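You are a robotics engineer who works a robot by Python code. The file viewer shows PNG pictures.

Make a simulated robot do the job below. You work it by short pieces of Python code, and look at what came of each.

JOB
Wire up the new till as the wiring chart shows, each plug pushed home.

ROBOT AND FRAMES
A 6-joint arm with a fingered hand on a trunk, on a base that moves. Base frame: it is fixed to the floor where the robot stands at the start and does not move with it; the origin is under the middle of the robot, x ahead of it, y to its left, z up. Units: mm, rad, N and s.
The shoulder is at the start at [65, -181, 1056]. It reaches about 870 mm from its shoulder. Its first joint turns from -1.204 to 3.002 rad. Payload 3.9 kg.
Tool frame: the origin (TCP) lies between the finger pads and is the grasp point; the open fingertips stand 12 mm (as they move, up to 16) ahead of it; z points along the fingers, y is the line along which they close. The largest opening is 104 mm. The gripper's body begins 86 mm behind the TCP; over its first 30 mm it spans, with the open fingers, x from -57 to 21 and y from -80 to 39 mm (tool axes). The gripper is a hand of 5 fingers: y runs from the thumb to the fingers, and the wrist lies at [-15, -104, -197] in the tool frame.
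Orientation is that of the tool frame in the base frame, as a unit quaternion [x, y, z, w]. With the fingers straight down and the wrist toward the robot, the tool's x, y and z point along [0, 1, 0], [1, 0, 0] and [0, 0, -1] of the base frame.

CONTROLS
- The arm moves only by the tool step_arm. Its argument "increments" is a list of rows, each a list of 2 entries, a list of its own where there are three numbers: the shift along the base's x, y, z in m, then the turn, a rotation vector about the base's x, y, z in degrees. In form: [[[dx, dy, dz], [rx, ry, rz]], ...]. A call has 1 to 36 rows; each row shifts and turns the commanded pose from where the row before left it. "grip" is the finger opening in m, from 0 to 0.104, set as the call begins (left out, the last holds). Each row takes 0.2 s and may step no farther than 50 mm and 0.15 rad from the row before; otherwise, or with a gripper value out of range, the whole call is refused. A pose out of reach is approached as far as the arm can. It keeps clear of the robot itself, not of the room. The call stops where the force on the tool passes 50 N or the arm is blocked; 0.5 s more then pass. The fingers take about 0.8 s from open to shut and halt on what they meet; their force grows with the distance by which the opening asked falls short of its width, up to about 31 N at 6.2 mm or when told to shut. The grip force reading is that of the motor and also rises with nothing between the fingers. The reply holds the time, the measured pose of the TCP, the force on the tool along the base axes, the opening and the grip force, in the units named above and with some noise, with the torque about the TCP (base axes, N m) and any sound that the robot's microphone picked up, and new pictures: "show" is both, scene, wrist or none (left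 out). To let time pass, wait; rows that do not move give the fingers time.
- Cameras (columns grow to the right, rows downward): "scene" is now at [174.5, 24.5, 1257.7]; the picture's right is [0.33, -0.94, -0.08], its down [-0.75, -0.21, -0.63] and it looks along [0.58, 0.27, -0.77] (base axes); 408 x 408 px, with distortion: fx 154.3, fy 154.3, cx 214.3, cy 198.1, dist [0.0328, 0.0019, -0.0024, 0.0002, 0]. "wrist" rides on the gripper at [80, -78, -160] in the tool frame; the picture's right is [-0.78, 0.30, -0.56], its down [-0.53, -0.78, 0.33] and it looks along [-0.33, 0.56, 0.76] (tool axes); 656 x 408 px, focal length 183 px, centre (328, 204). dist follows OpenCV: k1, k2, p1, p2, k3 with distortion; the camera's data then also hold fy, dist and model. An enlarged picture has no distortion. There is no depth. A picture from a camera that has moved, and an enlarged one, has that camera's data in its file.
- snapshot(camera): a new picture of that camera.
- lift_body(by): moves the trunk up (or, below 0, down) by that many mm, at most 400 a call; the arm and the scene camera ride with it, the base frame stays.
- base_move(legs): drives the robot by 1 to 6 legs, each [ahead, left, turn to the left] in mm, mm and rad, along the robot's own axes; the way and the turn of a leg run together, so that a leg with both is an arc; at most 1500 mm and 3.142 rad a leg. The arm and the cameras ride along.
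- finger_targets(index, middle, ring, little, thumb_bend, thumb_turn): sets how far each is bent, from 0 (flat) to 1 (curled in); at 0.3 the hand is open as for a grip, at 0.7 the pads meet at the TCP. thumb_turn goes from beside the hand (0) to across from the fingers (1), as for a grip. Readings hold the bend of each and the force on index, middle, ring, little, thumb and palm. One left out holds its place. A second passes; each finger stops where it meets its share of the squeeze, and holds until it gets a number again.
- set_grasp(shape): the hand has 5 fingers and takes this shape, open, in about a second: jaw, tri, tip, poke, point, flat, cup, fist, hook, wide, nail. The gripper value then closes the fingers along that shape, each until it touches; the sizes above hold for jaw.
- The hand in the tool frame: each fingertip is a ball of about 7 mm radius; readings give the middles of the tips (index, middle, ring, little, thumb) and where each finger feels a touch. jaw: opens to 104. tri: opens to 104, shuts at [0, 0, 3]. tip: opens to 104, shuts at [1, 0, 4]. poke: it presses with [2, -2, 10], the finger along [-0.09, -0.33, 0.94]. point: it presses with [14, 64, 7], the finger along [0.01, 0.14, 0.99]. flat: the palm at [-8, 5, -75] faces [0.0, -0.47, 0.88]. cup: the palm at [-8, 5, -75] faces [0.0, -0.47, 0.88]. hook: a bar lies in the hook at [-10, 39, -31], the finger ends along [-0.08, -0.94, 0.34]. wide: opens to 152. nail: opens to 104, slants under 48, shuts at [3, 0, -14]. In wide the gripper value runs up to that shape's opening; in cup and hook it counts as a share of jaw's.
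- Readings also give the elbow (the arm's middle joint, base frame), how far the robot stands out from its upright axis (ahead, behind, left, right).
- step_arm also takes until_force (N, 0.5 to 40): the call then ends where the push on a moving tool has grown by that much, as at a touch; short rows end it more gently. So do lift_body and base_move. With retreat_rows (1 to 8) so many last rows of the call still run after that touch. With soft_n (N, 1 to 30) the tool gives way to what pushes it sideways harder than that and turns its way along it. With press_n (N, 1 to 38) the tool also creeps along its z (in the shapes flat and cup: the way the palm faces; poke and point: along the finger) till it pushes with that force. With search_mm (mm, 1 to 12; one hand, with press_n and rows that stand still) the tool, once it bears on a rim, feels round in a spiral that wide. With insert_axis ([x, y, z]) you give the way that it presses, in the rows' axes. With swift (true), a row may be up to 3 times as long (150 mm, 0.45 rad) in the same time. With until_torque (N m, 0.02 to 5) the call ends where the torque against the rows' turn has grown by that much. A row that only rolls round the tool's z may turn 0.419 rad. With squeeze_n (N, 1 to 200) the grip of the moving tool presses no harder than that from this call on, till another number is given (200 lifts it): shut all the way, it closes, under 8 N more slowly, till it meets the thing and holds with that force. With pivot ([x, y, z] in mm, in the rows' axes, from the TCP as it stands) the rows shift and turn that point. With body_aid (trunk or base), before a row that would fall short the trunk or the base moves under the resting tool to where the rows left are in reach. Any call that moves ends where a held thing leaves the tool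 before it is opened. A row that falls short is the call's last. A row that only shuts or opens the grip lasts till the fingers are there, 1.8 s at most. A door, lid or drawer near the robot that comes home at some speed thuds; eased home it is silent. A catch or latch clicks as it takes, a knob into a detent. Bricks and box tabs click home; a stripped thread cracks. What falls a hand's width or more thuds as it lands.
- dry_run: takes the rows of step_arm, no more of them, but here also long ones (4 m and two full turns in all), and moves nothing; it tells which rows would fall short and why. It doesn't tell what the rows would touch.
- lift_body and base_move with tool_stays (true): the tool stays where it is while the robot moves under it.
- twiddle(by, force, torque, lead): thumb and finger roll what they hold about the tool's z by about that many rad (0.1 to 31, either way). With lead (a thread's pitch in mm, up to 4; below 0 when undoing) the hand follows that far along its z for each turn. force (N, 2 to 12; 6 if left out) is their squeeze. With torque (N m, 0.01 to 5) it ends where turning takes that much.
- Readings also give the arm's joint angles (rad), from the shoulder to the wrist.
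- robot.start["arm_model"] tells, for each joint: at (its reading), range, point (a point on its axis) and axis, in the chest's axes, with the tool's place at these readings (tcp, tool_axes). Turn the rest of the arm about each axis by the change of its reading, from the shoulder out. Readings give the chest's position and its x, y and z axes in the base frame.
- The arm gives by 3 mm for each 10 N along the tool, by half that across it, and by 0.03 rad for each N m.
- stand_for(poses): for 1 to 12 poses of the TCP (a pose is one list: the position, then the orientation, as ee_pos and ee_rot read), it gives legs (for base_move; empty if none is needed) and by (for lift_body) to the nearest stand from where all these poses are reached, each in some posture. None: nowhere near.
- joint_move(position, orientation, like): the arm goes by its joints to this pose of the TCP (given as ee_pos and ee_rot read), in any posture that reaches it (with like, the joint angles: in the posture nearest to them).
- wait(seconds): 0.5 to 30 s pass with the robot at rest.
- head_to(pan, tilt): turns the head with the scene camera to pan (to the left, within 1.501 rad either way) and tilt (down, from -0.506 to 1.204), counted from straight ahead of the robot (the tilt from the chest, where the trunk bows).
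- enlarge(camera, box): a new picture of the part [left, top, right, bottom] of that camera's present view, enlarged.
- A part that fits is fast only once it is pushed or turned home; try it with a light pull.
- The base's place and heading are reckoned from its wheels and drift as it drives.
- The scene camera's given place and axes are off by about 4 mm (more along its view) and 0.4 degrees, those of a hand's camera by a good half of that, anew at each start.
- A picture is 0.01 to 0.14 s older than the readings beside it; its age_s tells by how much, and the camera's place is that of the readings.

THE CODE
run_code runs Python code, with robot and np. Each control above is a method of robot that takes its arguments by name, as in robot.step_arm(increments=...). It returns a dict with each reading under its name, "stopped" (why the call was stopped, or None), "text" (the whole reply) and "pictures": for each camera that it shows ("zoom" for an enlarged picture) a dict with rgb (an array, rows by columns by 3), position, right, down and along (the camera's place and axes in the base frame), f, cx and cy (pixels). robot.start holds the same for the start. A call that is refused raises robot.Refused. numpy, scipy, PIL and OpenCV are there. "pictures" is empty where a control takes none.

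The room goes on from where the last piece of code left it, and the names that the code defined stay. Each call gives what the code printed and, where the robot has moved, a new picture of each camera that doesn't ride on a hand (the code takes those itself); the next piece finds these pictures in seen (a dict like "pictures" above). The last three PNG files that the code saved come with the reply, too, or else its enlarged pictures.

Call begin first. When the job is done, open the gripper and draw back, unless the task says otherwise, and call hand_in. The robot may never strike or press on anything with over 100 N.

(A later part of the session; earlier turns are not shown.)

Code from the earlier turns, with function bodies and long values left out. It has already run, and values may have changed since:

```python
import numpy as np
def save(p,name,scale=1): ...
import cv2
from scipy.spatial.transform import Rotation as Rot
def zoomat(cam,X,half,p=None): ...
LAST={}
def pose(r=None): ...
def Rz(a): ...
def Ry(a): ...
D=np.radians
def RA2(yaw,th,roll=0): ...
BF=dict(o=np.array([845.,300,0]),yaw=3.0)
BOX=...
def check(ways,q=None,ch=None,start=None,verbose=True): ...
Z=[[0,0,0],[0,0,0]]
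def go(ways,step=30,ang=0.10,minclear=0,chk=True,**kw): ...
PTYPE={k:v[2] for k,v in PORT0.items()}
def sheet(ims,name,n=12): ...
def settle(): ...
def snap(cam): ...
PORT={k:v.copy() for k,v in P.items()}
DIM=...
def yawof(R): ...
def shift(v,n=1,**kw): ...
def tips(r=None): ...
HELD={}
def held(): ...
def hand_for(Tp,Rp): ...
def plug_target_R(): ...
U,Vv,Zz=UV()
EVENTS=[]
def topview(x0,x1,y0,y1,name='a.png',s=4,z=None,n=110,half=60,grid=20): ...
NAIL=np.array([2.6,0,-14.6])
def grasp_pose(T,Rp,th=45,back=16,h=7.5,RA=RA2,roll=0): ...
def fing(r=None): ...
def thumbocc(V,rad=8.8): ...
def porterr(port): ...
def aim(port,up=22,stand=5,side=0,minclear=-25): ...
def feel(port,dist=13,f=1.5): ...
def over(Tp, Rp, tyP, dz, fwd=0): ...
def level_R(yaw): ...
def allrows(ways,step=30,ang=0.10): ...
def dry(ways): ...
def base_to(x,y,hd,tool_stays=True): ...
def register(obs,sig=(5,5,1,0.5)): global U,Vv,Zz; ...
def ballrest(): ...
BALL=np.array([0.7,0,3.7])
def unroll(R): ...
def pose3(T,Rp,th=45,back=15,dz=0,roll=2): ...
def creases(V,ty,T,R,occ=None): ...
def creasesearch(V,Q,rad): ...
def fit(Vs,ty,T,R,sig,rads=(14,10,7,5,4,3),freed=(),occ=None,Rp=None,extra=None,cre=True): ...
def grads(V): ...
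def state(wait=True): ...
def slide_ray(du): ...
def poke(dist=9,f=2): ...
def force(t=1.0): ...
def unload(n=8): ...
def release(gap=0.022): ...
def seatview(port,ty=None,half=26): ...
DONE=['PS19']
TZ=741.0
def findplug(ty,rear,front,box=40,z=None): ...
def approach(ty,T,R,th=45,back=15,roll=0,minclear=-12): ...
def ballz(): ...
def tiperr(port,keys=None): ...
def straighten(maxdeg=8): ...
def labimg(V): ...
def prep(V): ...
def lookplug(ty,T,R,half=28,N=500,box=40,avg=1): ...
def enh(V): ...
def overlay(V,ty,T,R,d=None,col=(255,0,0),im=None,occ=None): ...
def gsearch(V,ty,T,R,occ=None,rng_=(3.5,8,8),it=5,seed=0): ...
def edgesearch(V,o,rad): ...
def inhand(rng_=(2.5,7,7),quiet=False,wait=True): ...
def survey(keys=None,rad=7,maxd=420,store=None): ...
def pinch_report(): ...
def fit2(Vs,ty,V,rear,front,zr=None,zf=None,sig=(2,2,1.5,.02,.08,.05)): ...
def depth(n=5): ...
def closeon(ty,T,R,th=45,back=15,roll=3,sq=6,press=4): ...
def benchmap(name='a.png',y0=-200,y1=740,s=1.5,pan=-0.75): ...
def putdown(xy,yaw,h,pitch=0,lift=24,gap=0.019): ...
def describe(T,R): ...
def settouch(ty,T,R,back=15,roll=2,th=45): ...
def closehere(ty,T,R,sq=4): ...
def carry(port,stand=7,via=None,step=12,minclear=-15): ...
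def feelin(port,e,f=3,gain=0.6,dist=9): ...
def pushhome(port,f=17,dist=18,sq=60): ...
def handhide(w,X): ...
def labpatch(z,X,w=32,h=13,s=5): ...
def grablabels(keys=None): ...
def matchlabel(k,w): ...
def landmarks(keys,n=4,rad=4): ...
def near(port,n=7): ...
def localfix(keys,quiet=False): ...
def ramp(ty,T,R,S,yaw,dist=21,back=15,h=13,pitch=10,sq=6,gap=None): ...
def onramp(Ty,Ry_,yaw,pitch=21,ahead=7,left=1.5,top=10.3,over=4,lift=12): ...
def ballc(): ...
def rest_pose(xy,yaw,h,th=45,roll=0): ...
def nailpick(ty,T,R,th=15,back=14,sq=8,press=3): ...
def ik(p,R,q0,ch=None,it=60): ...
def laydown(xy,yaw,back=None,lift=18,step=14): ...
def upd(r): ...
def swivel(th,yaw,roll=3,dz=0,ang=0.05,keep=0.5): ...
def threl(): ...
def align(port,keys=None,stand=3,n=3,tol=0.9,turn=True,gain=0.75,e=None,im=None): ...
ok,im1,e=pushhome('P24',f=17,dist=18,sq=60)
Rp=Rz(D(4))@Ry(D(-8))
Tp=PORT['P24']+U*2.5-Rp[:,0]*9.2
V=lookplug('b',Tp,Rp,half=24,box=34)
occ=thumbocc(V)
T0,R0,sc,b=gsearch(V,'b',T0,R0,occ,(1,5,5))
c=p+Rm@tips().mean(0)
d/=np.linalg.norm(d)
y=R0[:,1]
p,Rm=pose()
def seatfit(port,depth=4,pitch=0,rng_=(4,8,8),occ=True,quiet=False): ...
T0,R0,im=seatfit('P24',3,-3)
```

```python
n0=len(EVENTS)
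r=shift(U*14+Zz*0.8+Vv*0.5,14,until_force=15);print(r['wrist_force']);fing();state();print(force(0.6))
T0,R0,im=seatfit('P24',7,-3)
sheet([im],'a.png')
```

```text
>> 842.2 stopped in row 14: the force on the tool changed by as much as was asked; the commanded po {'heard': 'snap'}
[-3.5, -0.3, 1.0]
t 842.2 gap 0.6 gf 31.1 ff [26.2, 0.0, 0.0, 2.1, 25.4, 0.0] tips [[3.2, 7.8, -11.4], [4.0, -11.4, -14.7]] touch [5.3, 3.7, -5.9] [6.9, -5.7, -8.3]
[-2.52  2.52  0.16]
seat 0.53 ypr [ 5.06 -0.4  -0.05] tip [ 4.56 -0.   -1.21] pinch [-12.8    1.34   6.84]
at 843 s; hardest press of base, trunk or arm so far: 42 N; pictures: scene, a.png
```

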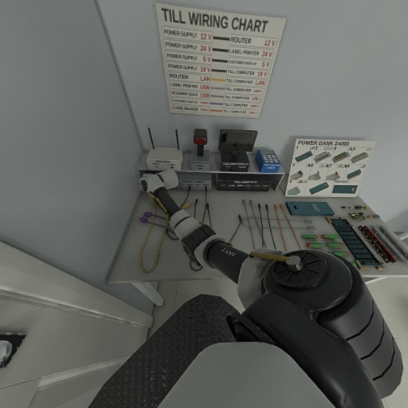

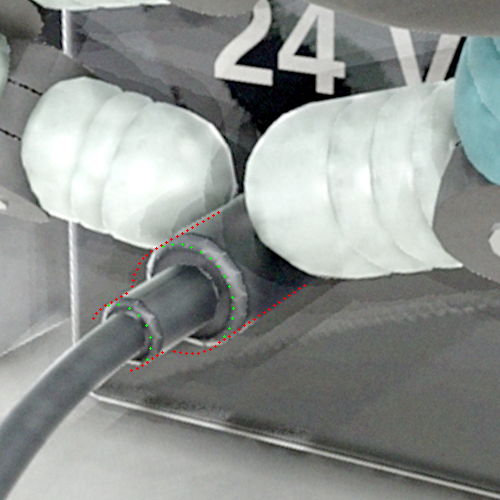

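```python
unload()
upd(robot.step_arm(increments=[Z]*3,grip=0.018));shift(-U*10+Zz*8,3);shift(-U*25+Zz*20-Vv*10,3,hold=1);state();fing()
DONE.append('P24')
T0,R0,im=seatfit('P24',9.2,0,rng_=(2,3,3))
V,_=seatview('P24')
save(snap('wrist'),'w.png',1.5)
sheet([im,cv2.resize(enh(prep(V)),(500,500))],'a.png')
```

```text
unloaded [-1.8   0.6  -0.12]
t 849.2 gap 18.9 gf 0.0 ff [0.0, 0.0, 0.0, 0.0, 0.0, 0.0] tips [[2.7, 16.5, -14.3], [1.6, -17.1, -15.8]] touch None None
seat 0.38 ypr [ 5.79  0.31 -0.01] tip [1.37 0.   0.75] pinch [-44.85  -6.35  35.3 ]
at 849 s; hardest press of base, trunk or arm so far: 42 N; pictures: scene, w.png, a.png
```

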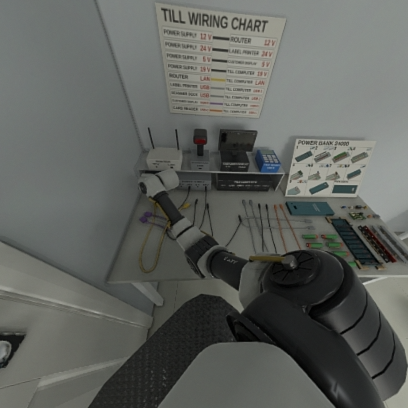

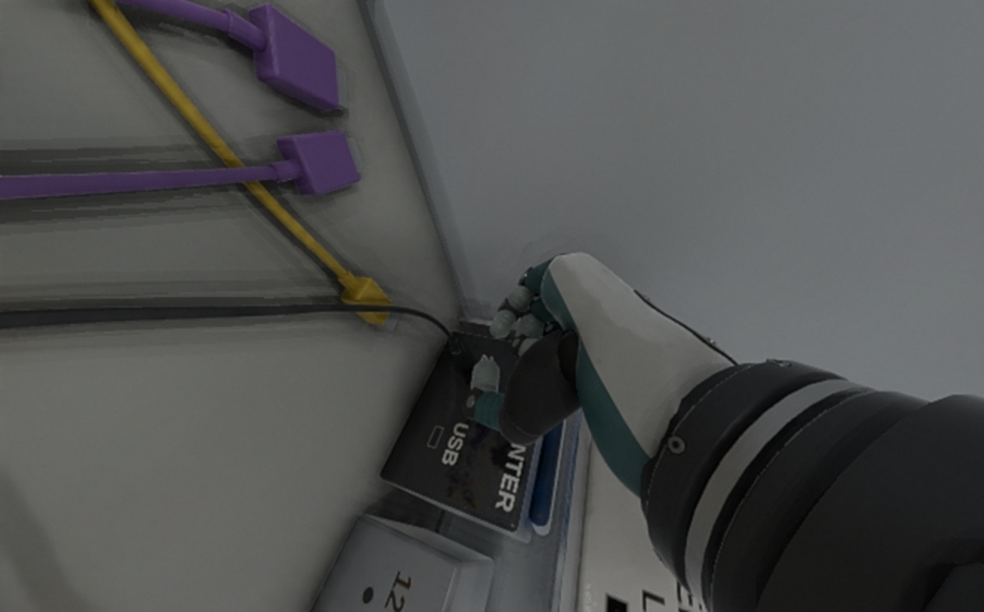

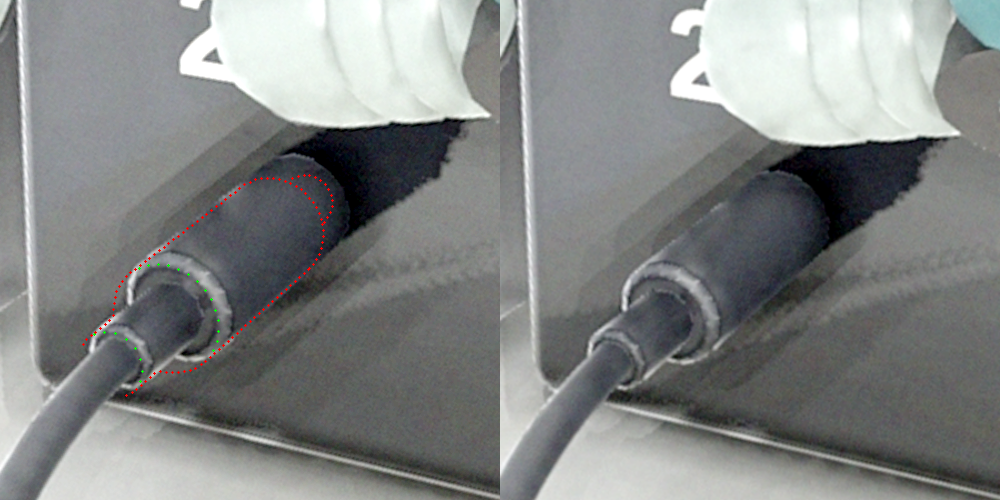

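```python
print(BOX)
for k,v in globals().copy().items():
    if k.startswith('HAND') or k.startswith('HS'): print(k,v)
p,Rm=pose()
Rn=RA2(8,35,0);pn=np.array([745,470,TZ+70.])
print(dry([(p-U*20+[0,-20,30],Rm),(pn,Rn)]).split('\n')[0])
go([(p-U*20+[0,-20,30],Rm),(pn,Rn)],minclear=0);settle();state()
w=snap('wrist');save(w,'w.png',1.5)
topview(640,840,300,540,'a.png')
```

```text
{'table': ([-455, -900, 720], [170, 420, 742]), 'wall': ([-2000, 428, 0], [400, 600, 2500]), 'back': ([170, -2000, 0], [400, 600, 2500]), 'lower': ([0, -310, 750], [170, 420, 872]), 'shelf': ([-3, -312, 864], [170, 420, 874]), 'upper': ([0, -272, 872], [170, 370, 934]), 'disp': ([60, -135, 930], [100, 45, 1060]), 'scan': ([0, 90, 930], [100, 150, 1060]), 'ant': ([85, 225, 930], [110, 370, 1035]), 'board': ([-45, -900, 750], [170, -350, 1050]), 'handle': ([-800, 350, 950], [-560, 430, 1080])}
HANDS [((80, -78, -160), 32), ((0, -40, -110), 30), ((-35, -40, -110), 25), ((0, -10, -95), 24), ((-36, -10, -95), 22), ((3, 25, -75), 20), ((-38, 22, -75), 20), ((0, -50, -55), 18), ((0, -45, -25), 12), ((-15, -70, -150), 42), ((3, 42, -40), 12), ((-42, 25, -42), 12), ((-25, 28, -36), 12), ((-9, 30, -32), 12)]
HANDS_TIP [((80, -78, -160), 32), ((0, -40, -110), 30), ((-35, -40, -110), 25), ((0, -10, -95), 24), ((-36, -10, -95), 22), ((3, 25, -75), 20), ((-38, 22, -75), 20), ((0, -50, -55), 18), ((0, -45, -25), 12), ((-15, -70, -150), 42), ((3, 42, -40), 12), ((-42, 25, -42), 12), ((-25, 28, -36), 12), ((-9, 30, -32), 12)]
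every row is in reach
at 852 s; hardest press of base, trunk or arm so far: 42 N; pictures: scene, w.png, a.png
```

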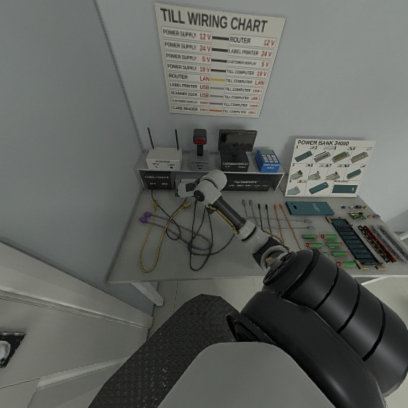

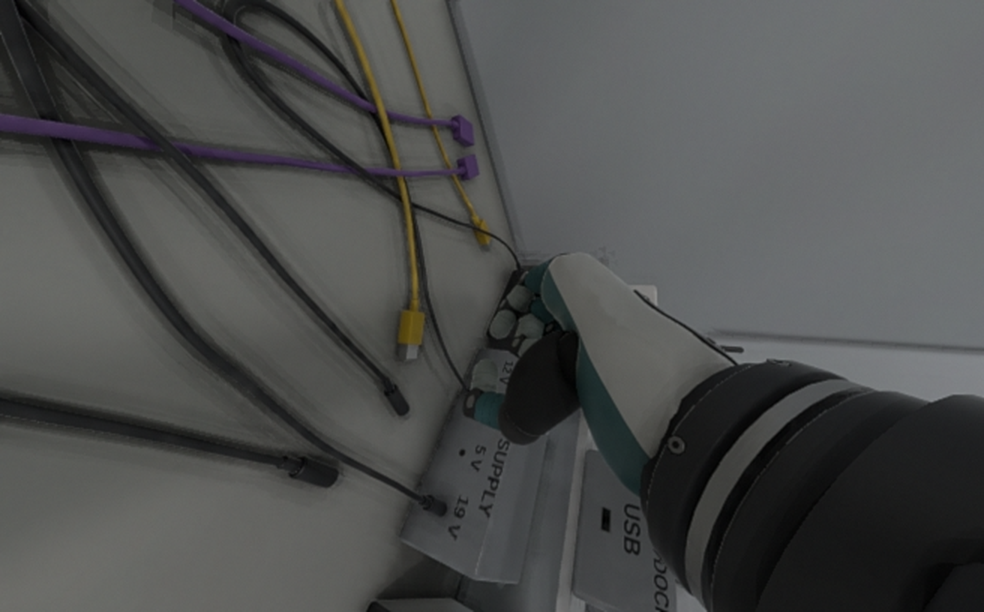

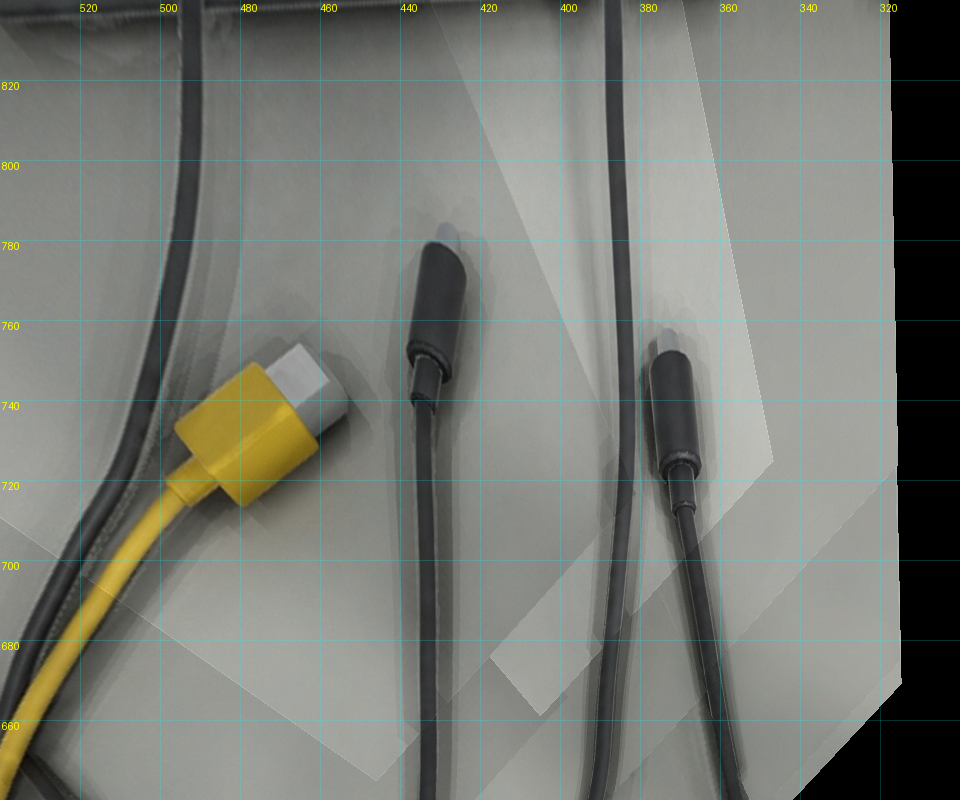

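```python
upd(robot.step_arm(increments=[Z]*2,grip=0.005));state();print(tips())
p,Rm=pose();w=snap('wrist')
X=p+Rm@np.array([3,0,-20.])
z=zoomat('wrist',X,60,w)
# draw the picture rectified on the tool plane x=10
ys=np.arange(70,-70,-0.15);zs=np.arange(-75,10,0.15);Y,Zt=np.meshgrid(ys,zs)
P=p+np.stack([np.full_like(Y,10),Y,Zt],-1)@Rm.T
d=P-z['position'];c=d@z['along'];u=(z['cx']+z['f']*(d@z['right'])/c).astype(np.float32);v=(z['cy']+z['f']*(d@z['down'])/c).astype(np.float32)
im=cv2.remap(z['rgb'],u,v,cv2.INTER_CUBIC);im=np.clip(im*1.8,0,255).astype(np.uint8)
for y in range(-60,70,10):
    i=int((70-y)/0.15);cv2.line(im,(i,0),(i,im.shape[0]),(0,200,200),1);cv2.putText(im,str(y),(i+2,12),0,.4,(255,255,0))
for zz in range(-70,10,10):
    j=int((zz+75)/0.15);cv2.line(im,(0,j),(im.shape[1],j),(0,200,200),1);cv2.putText(im,str(zz),(2,j-2),0,.4,(255,255,0))
from PIL import Image
Image.fromarray(im).save('a.png')
```

```text
[[  3.7  10.4 -13.3]
 [  2.3 -10.  -15.2]]
at 854 s; hardest press of base, trunk or arm so far: 42 N; pictures: scene, a.png
```

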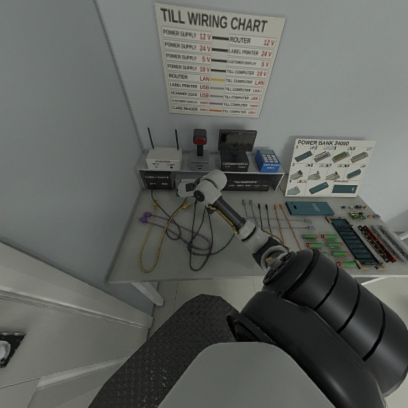

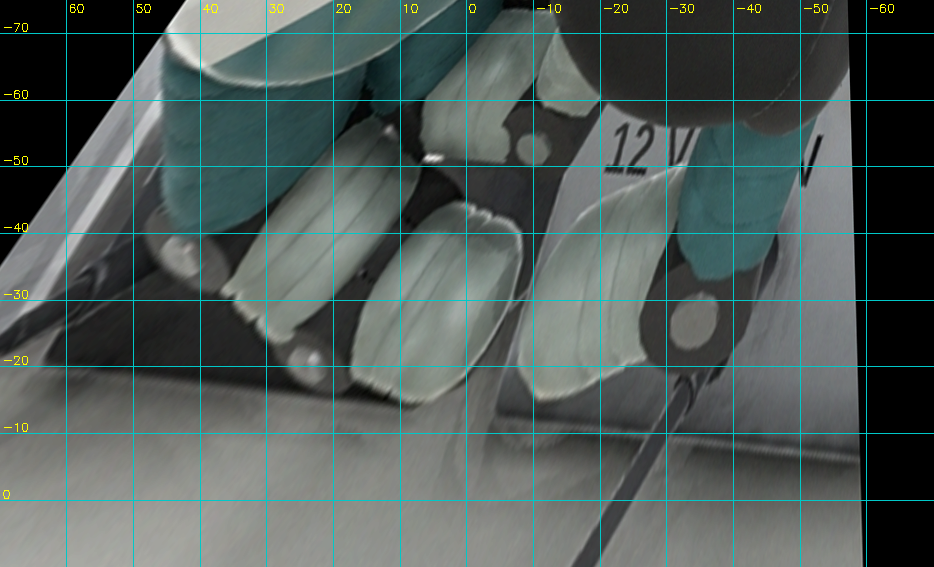

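```python
print([k for k in LAST if k!='w']);print(LAST['chest'] if 'chest' in LAST else '')
print([(j['range']) for j in robot.start['arm_model']['joints']] if 'joints' in robot.start['arm_model'] else robot.start['arm_model'])
def inspose(port,th=46,back=20,shape='nail',roll=0,s=0):
    R=RA2(BF['yaw'],th,roll);return PORT[port]-U*(back+s)+Zz*2-R@(NAIL if shape=='nail' else BALL),R
p,Rm=pose()
for k in PORT:
    if k in DONE: continue
    a=inspose(k,s=20);b=inspose(k)
    c=check([(a[0]-U*60,a[1]),a,b],verbose=False)
    print(k,None if c is None else (c[0],round(c[1],2),c[2]),dry([(a[0]-U*60,a[1]),a,b]).split('\n')[0][:80])
```

```text
['stopped', 'text', 'time_s', 'ee_pos', 'ee_rot', 'wrist_force', 'mean force', 'wrist_torque', 'finger_gap', 'gripper_force', 'shape', 'bend', 'finger forces', 'fingertips', 'joint angles', 'elbow', 'trunk travel left (down, up)', 'robot x, y, heading', 'stands out', 'chest position', 'chest axes', 'head pan, tilt', 'hardest press of base, trunk or arm so far', 'pictures']

{'at': [1.28543, 1.04249, 0.0, 1.60658, 1.05383, -2.01551, 0.03089], 'range': [[-1.15192, 2.96706], [-0.40143, 2.56563], [0.0, 0.0], [0.03491, 2.51327], [-2.86234, 2.86234], [-2.00713, 2.00713], [-3.00197, 3.00197]], 'point': [[37.4, -107.3, 1.1], [37.4, -177.0, 1.4], [85.3, -262.8, -12.2], [205.6, -463.0, -15.4], [245.8, -485.5, 75.1], [300.9, -540.0, 275.7], [342.6, -540.4, 239.9]], 'axis': [[-0.0009, -1.0, 0.004], [-0.2795, -0.0036, -0.9602], [0.0, 0.0, 0.0], [-0.8297, -0.5024, 0.2434], [0.262, 0.0345, 0.9644], [0.0184, -0.9994, 0.0307], [0.7583, -0.0061, -0.6519]], 'slides': [False, False, False, False, False, False, False], 'tcp': [445.0, -526.5, 105.2], 'tool_axes': [[0.0017, 1.0, -0.0073], [0.977, -0.0001, 0.2133], [0.2133, -0.0075, -0.977]]}
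PUSB ((-3.2, 'hand11', 'lower'), np.float64(0.44), array([ 0.64,  0.14,  0.  ,  1.26,  0.3 , -0.83, -1.25])) every row is in reach
PS12 ((-3.2, 'hand11', 'lower'), np.float64(0.61), array([ 0.47,  0.34,  0.  ,  1.47,  0.48, -0.87, -1.23])) every row is in reach
PS5 ((-3.2, 'hand11', 'lower'), np.float64(0.57), array([ 0.28,  0.59,  0.  ,  1.6 ,  0.7 , -0.79, -1.17])) every row is in reach
T19 None would fall short: row 2 (row 2: the arm can't take that pose from this posture; 
TLAN None would fall short: row 2, 3 (row 2: the arm can't take that pose from this postur
TU1 None would fall short: row 2, 3, 4 (row 2: the arm can't take that pose from this pos
TU2 None would fall short: row 2, 3, 4, 5 (row 2: the arm can't take that pose from this 
TV None would fall short: row 2, 3, 4, 5 (row 2: the arm can't take that pose from this 
TC None would fall short: row 1, 2, 3, 4, 5 (row 1: the arm can't take that pose from th
R12 ((3.8, 'hand11', 'upper'), np.float64(0.39), array([ 0.78,  0.12,  0.  ,  1.43,  0.23, -1.13, -1.16])) every row is in reach
RLAN ((3.8, 'hand11', 'upper'), np.float64(0.56), array([ 0.65,  0.3 ,  0.  ,  1.62,  0.39, -1.18, -1.13])) every row is in reach
SUSB ((-3.2, 'hand11', 'scan'), np.float64(0.39), array([ 0.31,  0.82,  0.  ,  1.83,  0.79, -0.97, -0.94])) every row is in reach
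D5 None would fall short: row 1, 2, 3, 4 (row 1: the arm can't take that pose from this 
DV None would fall short: row 1, 2, 3, 4 (row 1: the arm can't take that pose from this 
CR None would fall short: row 1, 2, 3, 4, 5 (row 1: the arm can't take that pose from th
at 854 s; hardest press of base, trunk or arm so far: 42 N; pictures: scene
```

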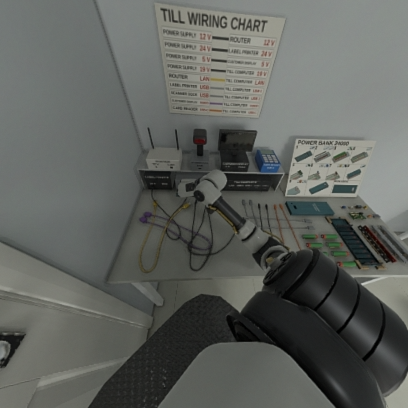

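```python
upd(robot.set_grasp(shape='tip'));upd(robot.step_arm(increments=[Z]*3,grip=0.001))
pa,Ra=rest_pose((772,462),0,9.5,th=35)
go([(pa+[0,0,35],Ra),(pa,Ra)],minclear=0,step=15);settle();state();print(ballz(),LAST['wrist_force'])
shift([-42,10,0],6,until_force=4);shift([3,0,45],3,hold=1);state()
topview(640,840,360,560,'a.png')
```

```text
[7.8, 9.0] [0.2, 0.2, -0.2]
  >> 866.9 stopped in row 6: the force on the tool changed by as much as was asked; the commanded pos {}
at 869 s; hardest press of base, trunk or arm so far: 42 N; pictures: scene, a.png
```

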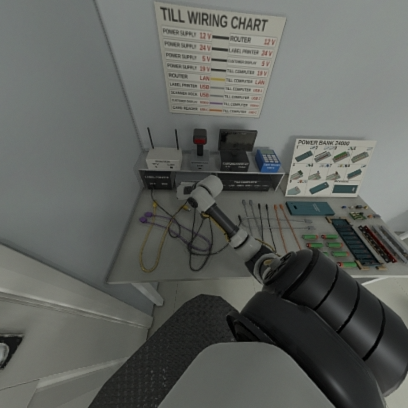

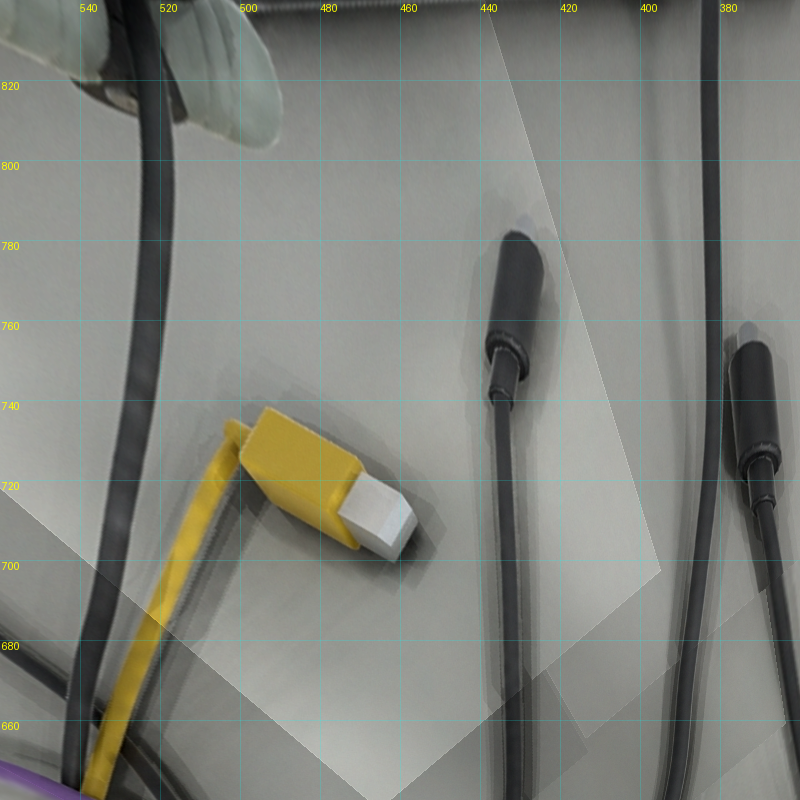

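```python
def napproach(ty,T,R,th=22,back=20,roll=3,extra=7,hi=45):
    if LAST['shape']!='nail':upd(robot.set_grasp(shape='nail'))
    upd(robot.step_arm(increments=[Z],grip=(DIM[ty]['W']+extra)/1000))
    pg,Rg=grasp_pose(T,R,th,back,7.5,RA2,roll)
    t=dry([(pg+[0,0,hi],Rg),(pg,Rg)]).split('\n')[0]
    if 'every row' not in t: raise RuntimeError(t)
    c=check([(pg+[-8,0,hi],Rg),(pg+[0,0,17],Rg),(pg-[0,0,2],Rg)])
    if c is None or (c[0][0]<4 and c[0][2]!='table'): raise RuntimeError('tight')
    go([(pg+[-8,0,hi],Rg),(pg+[0,0,17],Rg)],minclear=-3);settle();state()
    V=lookplug(ty,T,R);T,R,_,x=fit(V,ty,T,R,[1.5,2,.3,.01,.01,.05],occ=thumbocc(V));print('refit',x);describe(T,R)
    return T,R,overlay(V,ty,T,R)
def nclose(ty,T,R,th=22,back=20,roll=3,sq=5):
    pg,Rg=grasp_pose(T,R,th,back,7.5,RA2,roll);c=check([(pg-[0,0,2],Rg)],verbose=False)
    if c is None or (c[0][0]<3 and c[0][2]!='table'): raise RuntimeError('tight %s'%(c,))
    closeon(ty,T,R,th=th,back=back,roll=roll,sq=sq,press=3)
    im,V=inhand(rng_=(3,6,8));return im
T,R,im=findplug('b',(751,433),(777,429.5))
T,R,im0=napproach('b',T,R)
sheet([cv2.resize(im,(500,500)),im0],'a.png')
```

```text
plug [776.39 429.53 746.61] yaw -9.3 [-0.38  0.53  0.15  0.   -0.02 -0.03]
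check: clear (0.7, 'hand8', 'table') margin 0.60 q6 1.03 q [ 0.22  0.57  0.    1.72  0.7  -1.03 -0.71]
refit [-1.6   0.23  0.18 -0.    0.    0.  ]
plug [774.86 430.06 746.74] ypr [-9.2  -0.82  0.05] axis height front/mid/rear [5.7, 5.5, 5.4]
at 874 s; hardest press of base, trunk or arm so far: 42 N; pictures: scene, a.png
```

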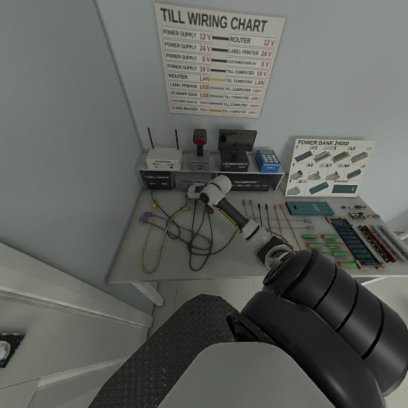

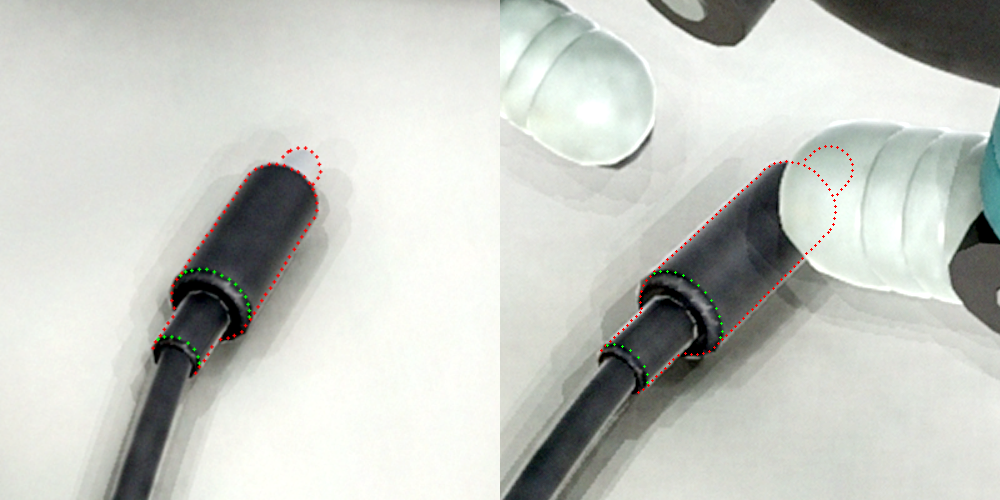

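```python
pg,Rg=grasp_pose(T,R,53,20,7.5,RA2,2);print(check([(pg,Rg)]),dry([(pg,Rg)]).split('\n')[0])
im0=nclose('b',T,R,back=20.5)
upd(robot.step_arm(increments=[Z],grip=0.0,squeeze_n=3))
yw=yawof(held()[1])
swivel(38,yw,dz=0.5,keep=0.6)
im1,V=inhand(rng_=(3,10,8));print('threl',threl())
sheet([im0,im1],'a.png')
```

```text
check: clear (-2.6, 'cam', 'table') margin 0.69 q6 0.65 q [ 0.06  0.35  0.    1.77  0.04 -0.65 -0.77]
((-2.6, 'cam', 'table'), np.float64(0.6946602665783677), array([ 0.06,  0.35,  0.  ,  1.77,  0.04, -0.65, -0.77])) every row is in reach
  >> 876.8 stopped in row 8: the force on the tool changed by as much as was asked; the commanded pos {}
t 879.3 gap 6.5 gf 5.1 ff [5.7, 0.0, 0.1, 0.1, 4.5, 0.0] tips [[4.0, 8.6, -13.8], [2.2, -12.9, -16.2]] touch [2.5, 4.1, -10.1] [3.3, -7.1, -12.4]
ball z [7.7, 9.3]
in hand: score 0.72 pinch [-17.77  -0.31   1.86] ypr [-9.09 -0.19 -0.38] moved [-0.3 -1.1  0.2 -0.5  0. ]
t 882.6 gap 5.5 gf 2.9 ff [5.0, 0.0, 0.1, 0.1, 4.1, 0.0] tips [[4.7, 9.4, -12.9], [1.8, -12.8, -14.6]] touch [3.8, 3.5, -10.1] [1.7, -7.0, -12.7]
balls [5.8, 7.8] F [0.6, 0.0, 3.0]
in hand: score 0.79 pinch [-18.05   0.03   0.59] ypr [-8.83 -5.27 -0.44] moved [ 0.6 -1.4  4.5  0.3  0. ]
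threl 32.81985404937163
at 883 s; hardest press of base, trunk or arm so far: 42 N; pictures: scene, a.png
```

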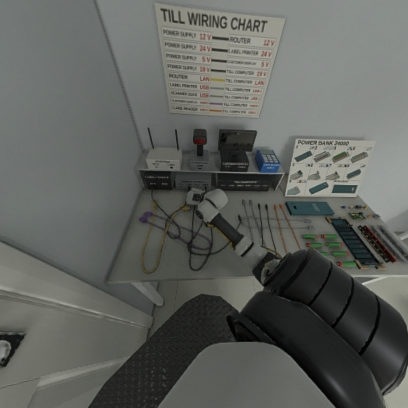

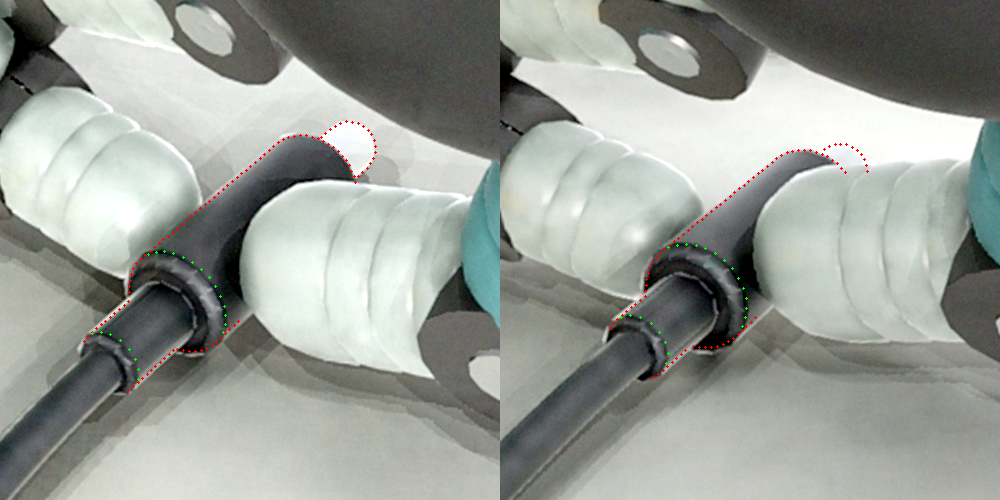

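```python
swivel(53,yw,roll=2,dz=0.8,keep=0.1)
im1,V=inhand(rng_=(3,8,8));print('threl',threl())
shift([0,0,3],1);upd(robot.step_arm(increments=[Z],grip=0.0,squeeze_n=16));shift([0,0,17],3,hold=1);fing()
im2,V=inhand(rng_=(3,8,8));print('threl',threl())
for ro in (0,-5,-10):
    Rp=Rot.from_rotvec(U*D(ro)).as_matrix()@level_R(BF['yaw']);print(ro,[check([hand_for(PORT['PS12']+U*(s-9.2),Rp)],verbose=False)[0] for s in (0,9.2)])
sheet([im1,im2],'a.png')
```

```text
t 885.2 gap 5.6 gf 3.1 ff [2.9, 0.0, 0.0, 0.0, 3.0, 0.1] tips [[4.0, 9.9, -12.6], [1.8, -12.8, -14.6]] touch [4.2, 3.7, -12.2] [2.4, -6.5, -13.0]
balls [6.7, 9.0] F [-0.6, -0.1, 0.7]
in hand: score 0.82 pinch [-18.27   0.34   1.2 ] ypr [-11.44  -5.74  -0.33] moved [ 0.1  0.4  1.2 -2.1  0. ]
threl 47.22174850776577
t 887.9 gap 4.8 gf 7.3 ff [5.7, 0.1, 0.0, 0.0, 5.9, 0.1] tips [[4.0, 9.9, -12.6], [2.4, -12.2, -15.2]] touch [2.3, 4.3, -8.8] [1.8, -6.8, -10.7]
in hand: score 0.87 pinch [-18.75   0.18   1.93] ypr [-11.4   -7.87  -0.17] moved [ 0.   0.8 -2.4  0.5  0. ]
threl 45.07550502473276
0 [(4.9, 'hand11', 'lower'), (-4.3, 'hand11', 'lower')]
-5 [(4.9, 'hand11', 'lower'), (-4.3, 'hand11', 'lower')]
-10 [(4.9, 'hand11', 'lower'), (-4.3, 'hand11', 'lower')]
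at 888 s; hardest press of base, trunk or arm so far: 42 N; pictures: scene, a.png
```

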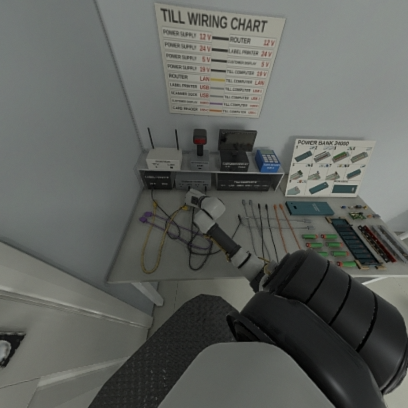

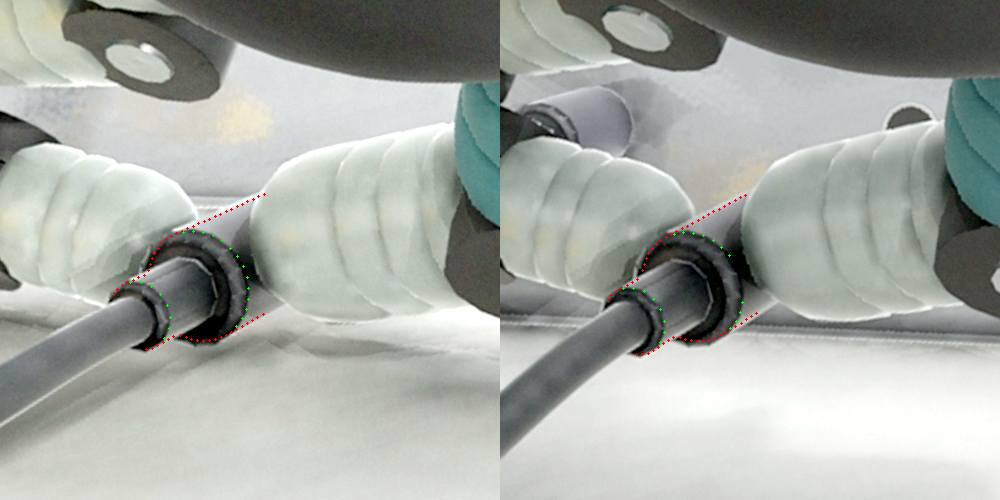

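```python
def carry(port,stand=7,roll=0,over=0,via=None,step=14,minclear=-3,back=25):
    Rp=plug_target_R() if HELD['ty']!='b' else Rot.from_rotvec(U*D(roll)).as_matrix()@level_R(BF['yaw'])
    pn,Rn=hand_for(PORT[port]-U*(DIM[HELD['ty']]['Lt']+stand),Rp);p0,R0=pose();ways=list(via or [])
    if over:
        zt=pn[2]+over
        if not via: ways.append((np.r_[p0[:2],max(zt,p0[2])],R0))
        ways.append((pn-U*back+Zz*over,Rn));ways.append((pn-U*6+Zz*3,Rn))
    else: ways.append((pn-U*12,Rn))
    ways.append((pn,Rn))
    t=dry(ways).split('\n')[0]
    if 'every row' not in t: raise RuntimeError(t)
    go(ways,step=step,ang=0.09,minclear=minclear);settle();fing()
carry('PS12',roll=-8,over=18)
im1,e=tiperr('PS12');print('threl',threl())
im2,e=align('PS12',e=e,im=im1);fing()
save(snap('wrist'),'w.png',1.5)
sheet([im1,im2],'a.png')
```

```text
t 891.7 gap 4.8 gf 6.6 ff [5.8, 0.1, 0.0, 0.0, 5.8, 0.0] tips [[4.1, 9.4, -12.7], [2.4, -12.2, -15.2]] touch [2.2, 3.7, -9.0] [1.9, -7.2, -10.4]
in hand: score 0.78 pinch [-19.12   0.25   2.03] ypr [ 2.32 -0.74 -9.96] moved [ 0.1  0.2 -0.4 -0.2  0. ]
  local ['PS24*', 'PS5'] [-0.03 -0.41 -0.29] rms 0.24
  tip error [-8.11  0.52 -0.28]
threl 44.244194061521156
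in hand: score 0.80 pinch [-19.35   0.15   2.1 ] ypr [ 2.24 -0.96 -9.85] moved [-0.   0.  -0.1  0.3  0. ]
  local ['PS24*', 'PS5'] [-0.09  0.3  -0.61] rms 0.20
  tip error [-3.46  0.37  0.38]
t 896.1 gap 4.8 gf 7.0 ff [5.8, 0.0, 0.1, 0.0, 5.8, 0.1] tips [[4.1, 9.4, -12.7], [2.4, -12.2, -15.2]] touch [1.3, 3.0, -9.2] [1.9, -7.3, -9.9]
at 898 s; hardest press of base, trunk or arm so far: 42 N; pictures: scene, w.png, a.png
```

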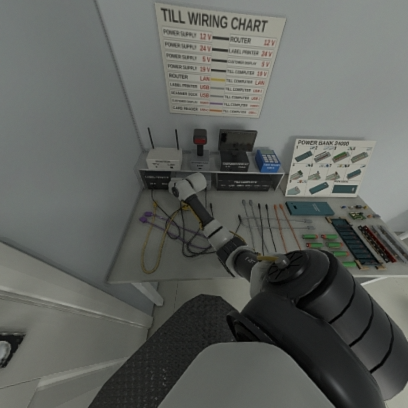

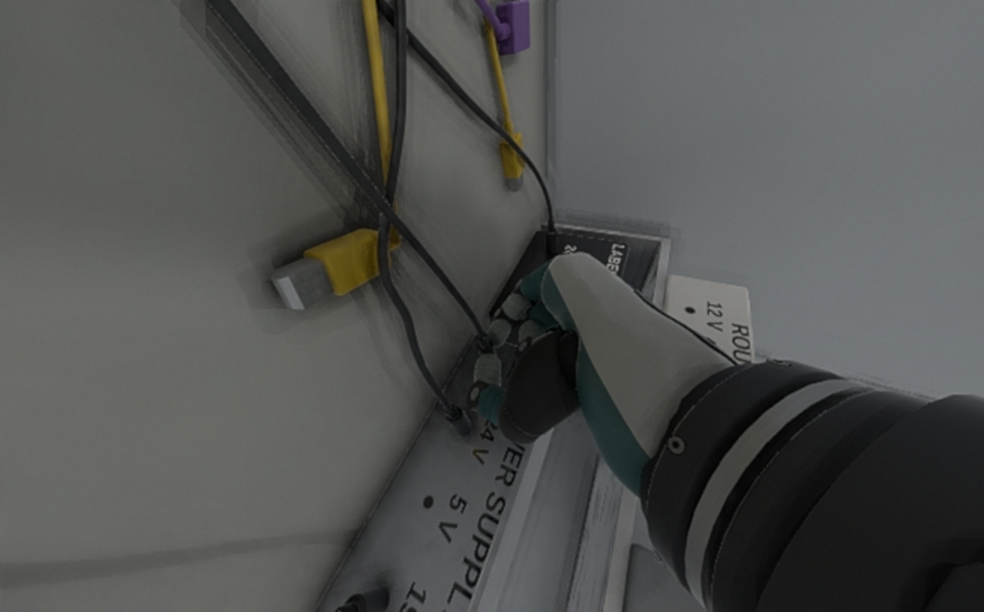

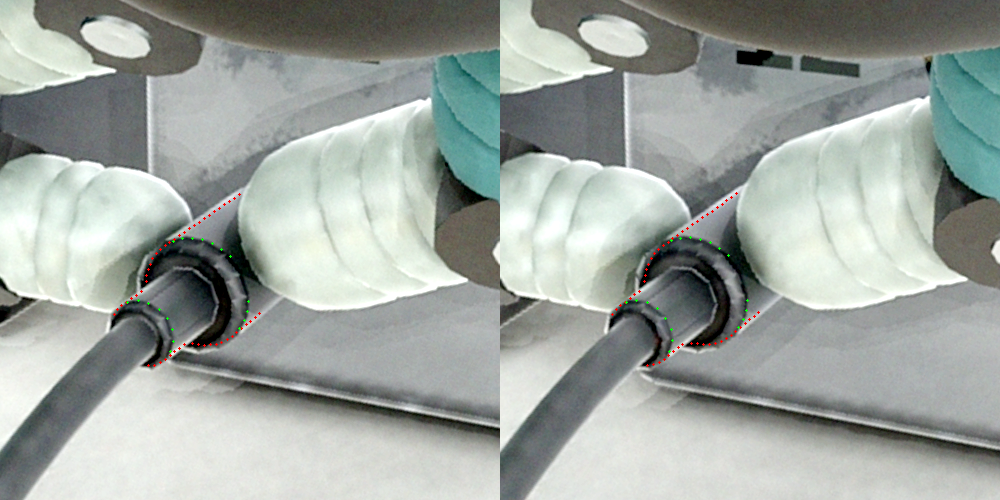

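```python
def feelin(port,e,f=4,gain=0.6,dist=12):
    shift(-gain*(Vv*e[1]+Zz*e[2]),1);state(False);p0=pose()[0];f0=force(0.6)
    r=shift(U*dist,int(dist*1.3),until_force=f);F=force(0.6);state(False)
    mv=(pose()[0]-p0)@Rz(D(BF['yaw']));print('  moved',mv,'-> depth by hand %.1f'%(e[0]+mv[0]),'force',F-f0,'base',f0)
    im,e=tiperr(port);return im,e
im1,e=feelin('PS12',e);fing()
T0,R0,im2=seatfit('PS12',2,0,rng_=(3,6,6))
sheet([im1,im2],'a.png')
```

```text
>> 904.1 stopped in row 9: the held thing left the tool; the commanded pose is now the measured one {}
  moved [ 5.89 -2.15  1.7 ] -> depth by hand 2.4 force [-0.25  0.21  0.02] base [-0.16 -0.24 -0.23]
in hand: score 0.10 pinch [-15.43  -1.43   3.34] ypr [ 6.37  2.69 -9.8 ] moved [-1.8  1.3  2.8  4.4  0. ]
in hand: score 0.09 pinch [-13.76  -0.83   2.42] ypr [ 8.72  1.72 -9.69] moved [ 0.2 -0.1 -1.3  2.   0. ]
  local ['PS24*', 'PS5'] [ 0.07 -0.76  0.36] rms 0.13
  tip error [-3.37  2.49  0.23]
t 905.3 gap 0.1 gf 16.4 ff [0.1, 0.0, 0.0, 0.0, 0.1, 0.0] tips [[3.2, 3.2, -14.2], [1.8, -7.0, -14.6]] touch None None
seat 0.05 ypr [3.03 4.77 0.01] tip [-3.23  0.   -1.42] pinch [-13.98  -1.14   3.81]
at 909 s; hardest press of base, trunk or arm so far: 42 N; pictures: scene, a.png
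```

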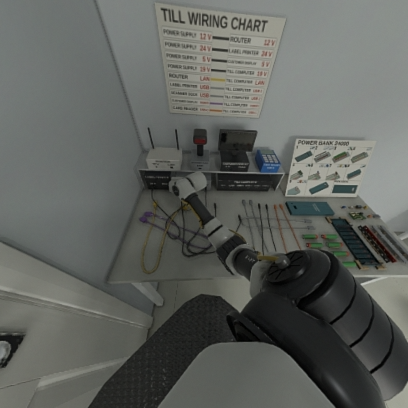

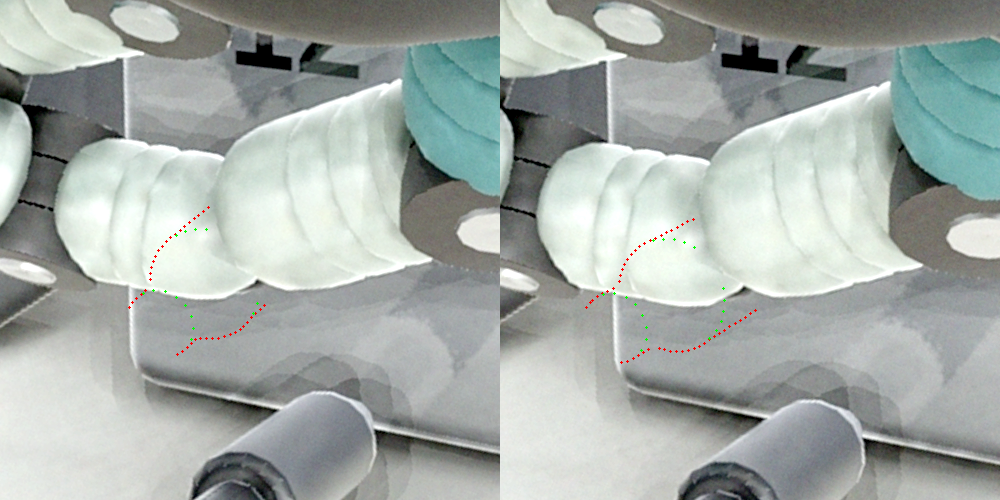

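```python
MISHAPS=['wrist leant on router/shelf up to 42 N at t=801-807','K2a slipped at PS12, fell 25 mm']
p,Rm=pose()
pa,Ra=rest_pose((750,530),3,65,th=30)
go([(p-U*25+Zz*20,Rm),(pa,Ra)],minclear=-3);settle();state()
save(snap('wrist'),'w.png',1.5)
topview(640,860,400,600,'a.png')
```

```text
at 914 s; hardest press of base, trunk or arm so far: 42 N; pictures: scene, w.png, a.png
```

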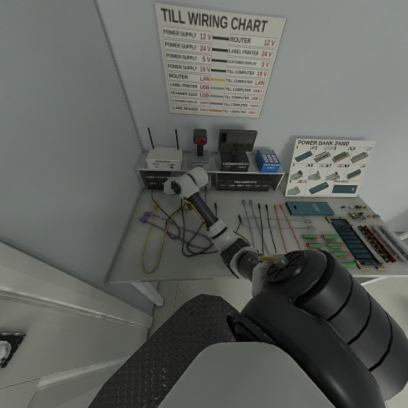

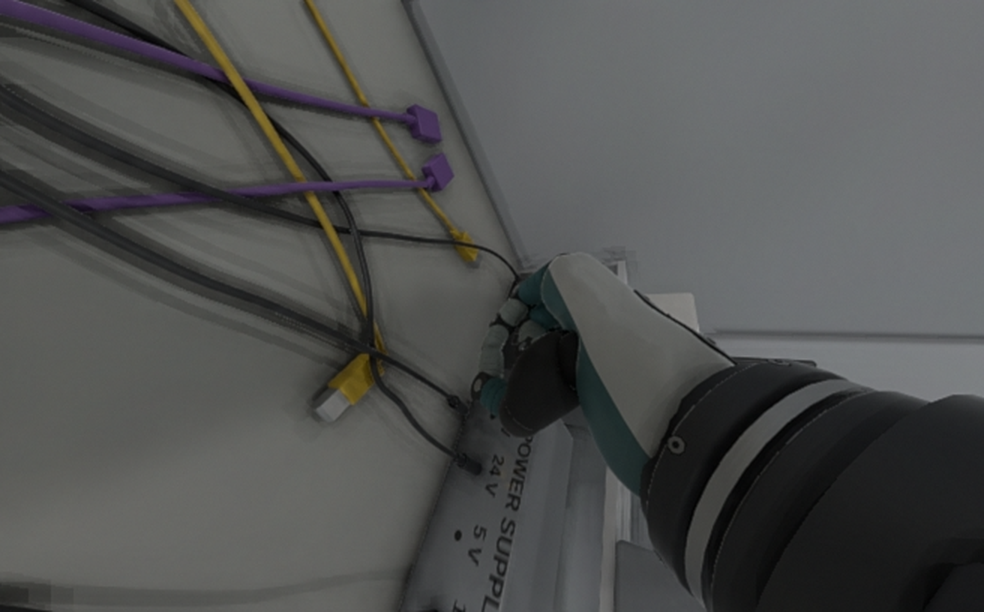

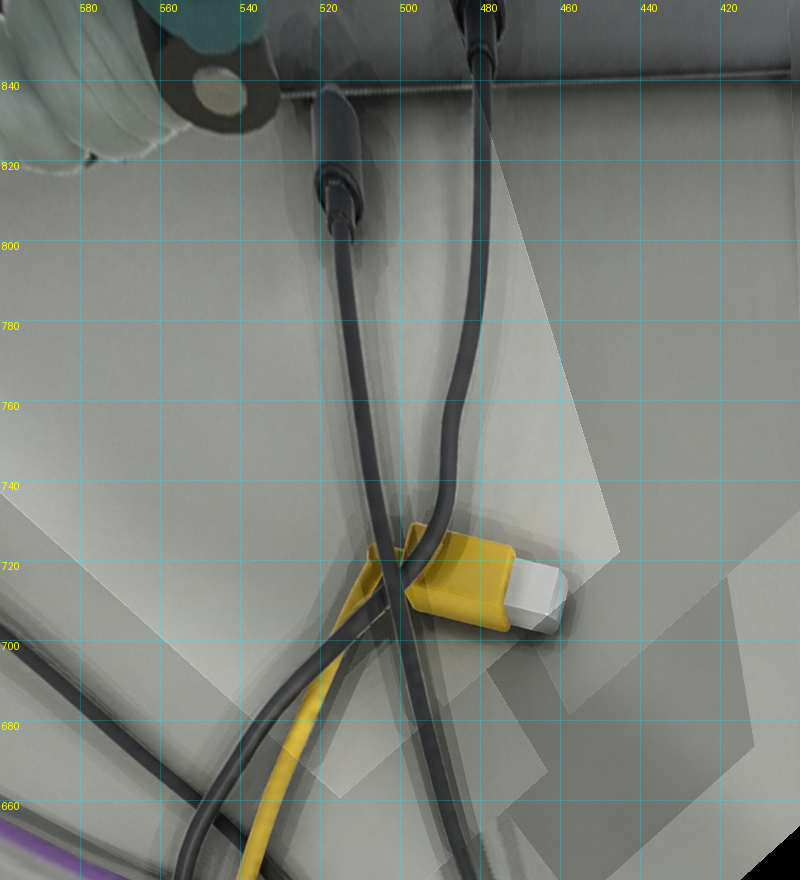

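```python
R=Rz(D(3))@Ry(D(8));T=np.array([829,516.5,TZ+5.3])
V=lookplug('b',T,R);V['pol']=False
T0,R0,sc,b=gsearch(V,'b',T,R,None,(6,14,10));print(sc,b)
d=T0-V['position'];d/=np.linalg.norm(d);T0=T0+d*(TZ+5.2-T0[2])/d[2]
T,R,_,x=fit(V,'b',T0,R0,[1,1,.3,.01,.05,.05],rads=(5,4,3,2));describe(T,R)
sheet([overlay(V,'b',T,R),enh(V)],'a.png')
S=snap('scene');z=zoomat('scene',[770,510,750],22,S);save(z,'b.png',1.5)
```

```text
0.7675385032216081 [ 2.38 -1.56  2.01  4.    0.  ]
plug [830.66 515.96 746.48] ypr [ 6.13 10.02  0.52] axis height front/mid/rear [5.5, 8.1, 10.0]
at 914 s; hardest press of base, trunk or arm so far: 42 N; pictures: a.png, b.png
```

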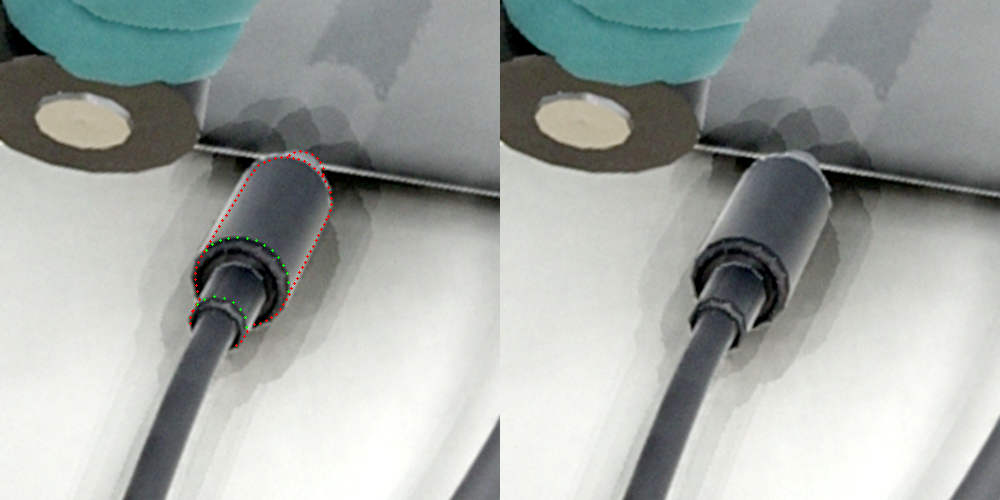

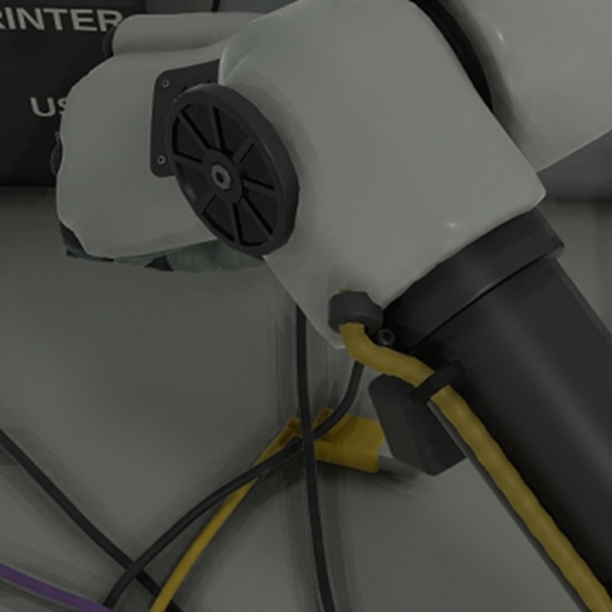

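```python
upd(robot.set_grasp(shape='tip'));upd(robot.step_arm(increments=[Z]*3,grip=0.0175))
pg,Rg=pose3(T,R,th=53,back=19,dz=0,roll=-2)
print(check([(pg+[-30,0,35],Rg),(pg+[-10,0,14],Rg),(pg,Rg)]),dry([(pg+[-30,0,35],Rg),(pg,Rg)]).split('\n')[0])
go([(pg+[-30,0,35],Rg),(pg+[-10,0,14],Rg)],minclear=0,step=15);settle();state();print(LAST['wrist_force'],tips())
V=lookplug('b',T,R);T,R,_,x=fit(V,'b',T,R,[1,2,.5,.01,.02,.05],occ=thumbocc(V));describe(T,R);im0=overlay(V,'b',T,R)
save(snap('wrist'),'w.png',1.5);sheet([im0],'a.png')
```

```text
check: clear (18.8, 'hand8', 'table') margin 0.73 q6 0.95 q [ 0.42  0.35  0.    1.54  0.53 -0.95 -1.25]
((18.8, 'hand8', 'table'), np.float64(0.7253652125879566), array([ 0.42,  0.35,  0.  ,  1.54,  0.53, -0.95, -1.25])) every row is in reach
[-0.1, 0.8, -0.2] [[  1.1  16.7   4.2]
 [  0.7 -16.4   2.8]]
plug [830.38 515.98 748.11] ypr [6.55 8.91 0.6 ] axis height front/mid/rear [7.1, 9.4, 11.1]
at 920 s; hardest press of base, trunk or arm so far: 42 N; pictures: scene, w.png, a.png
```

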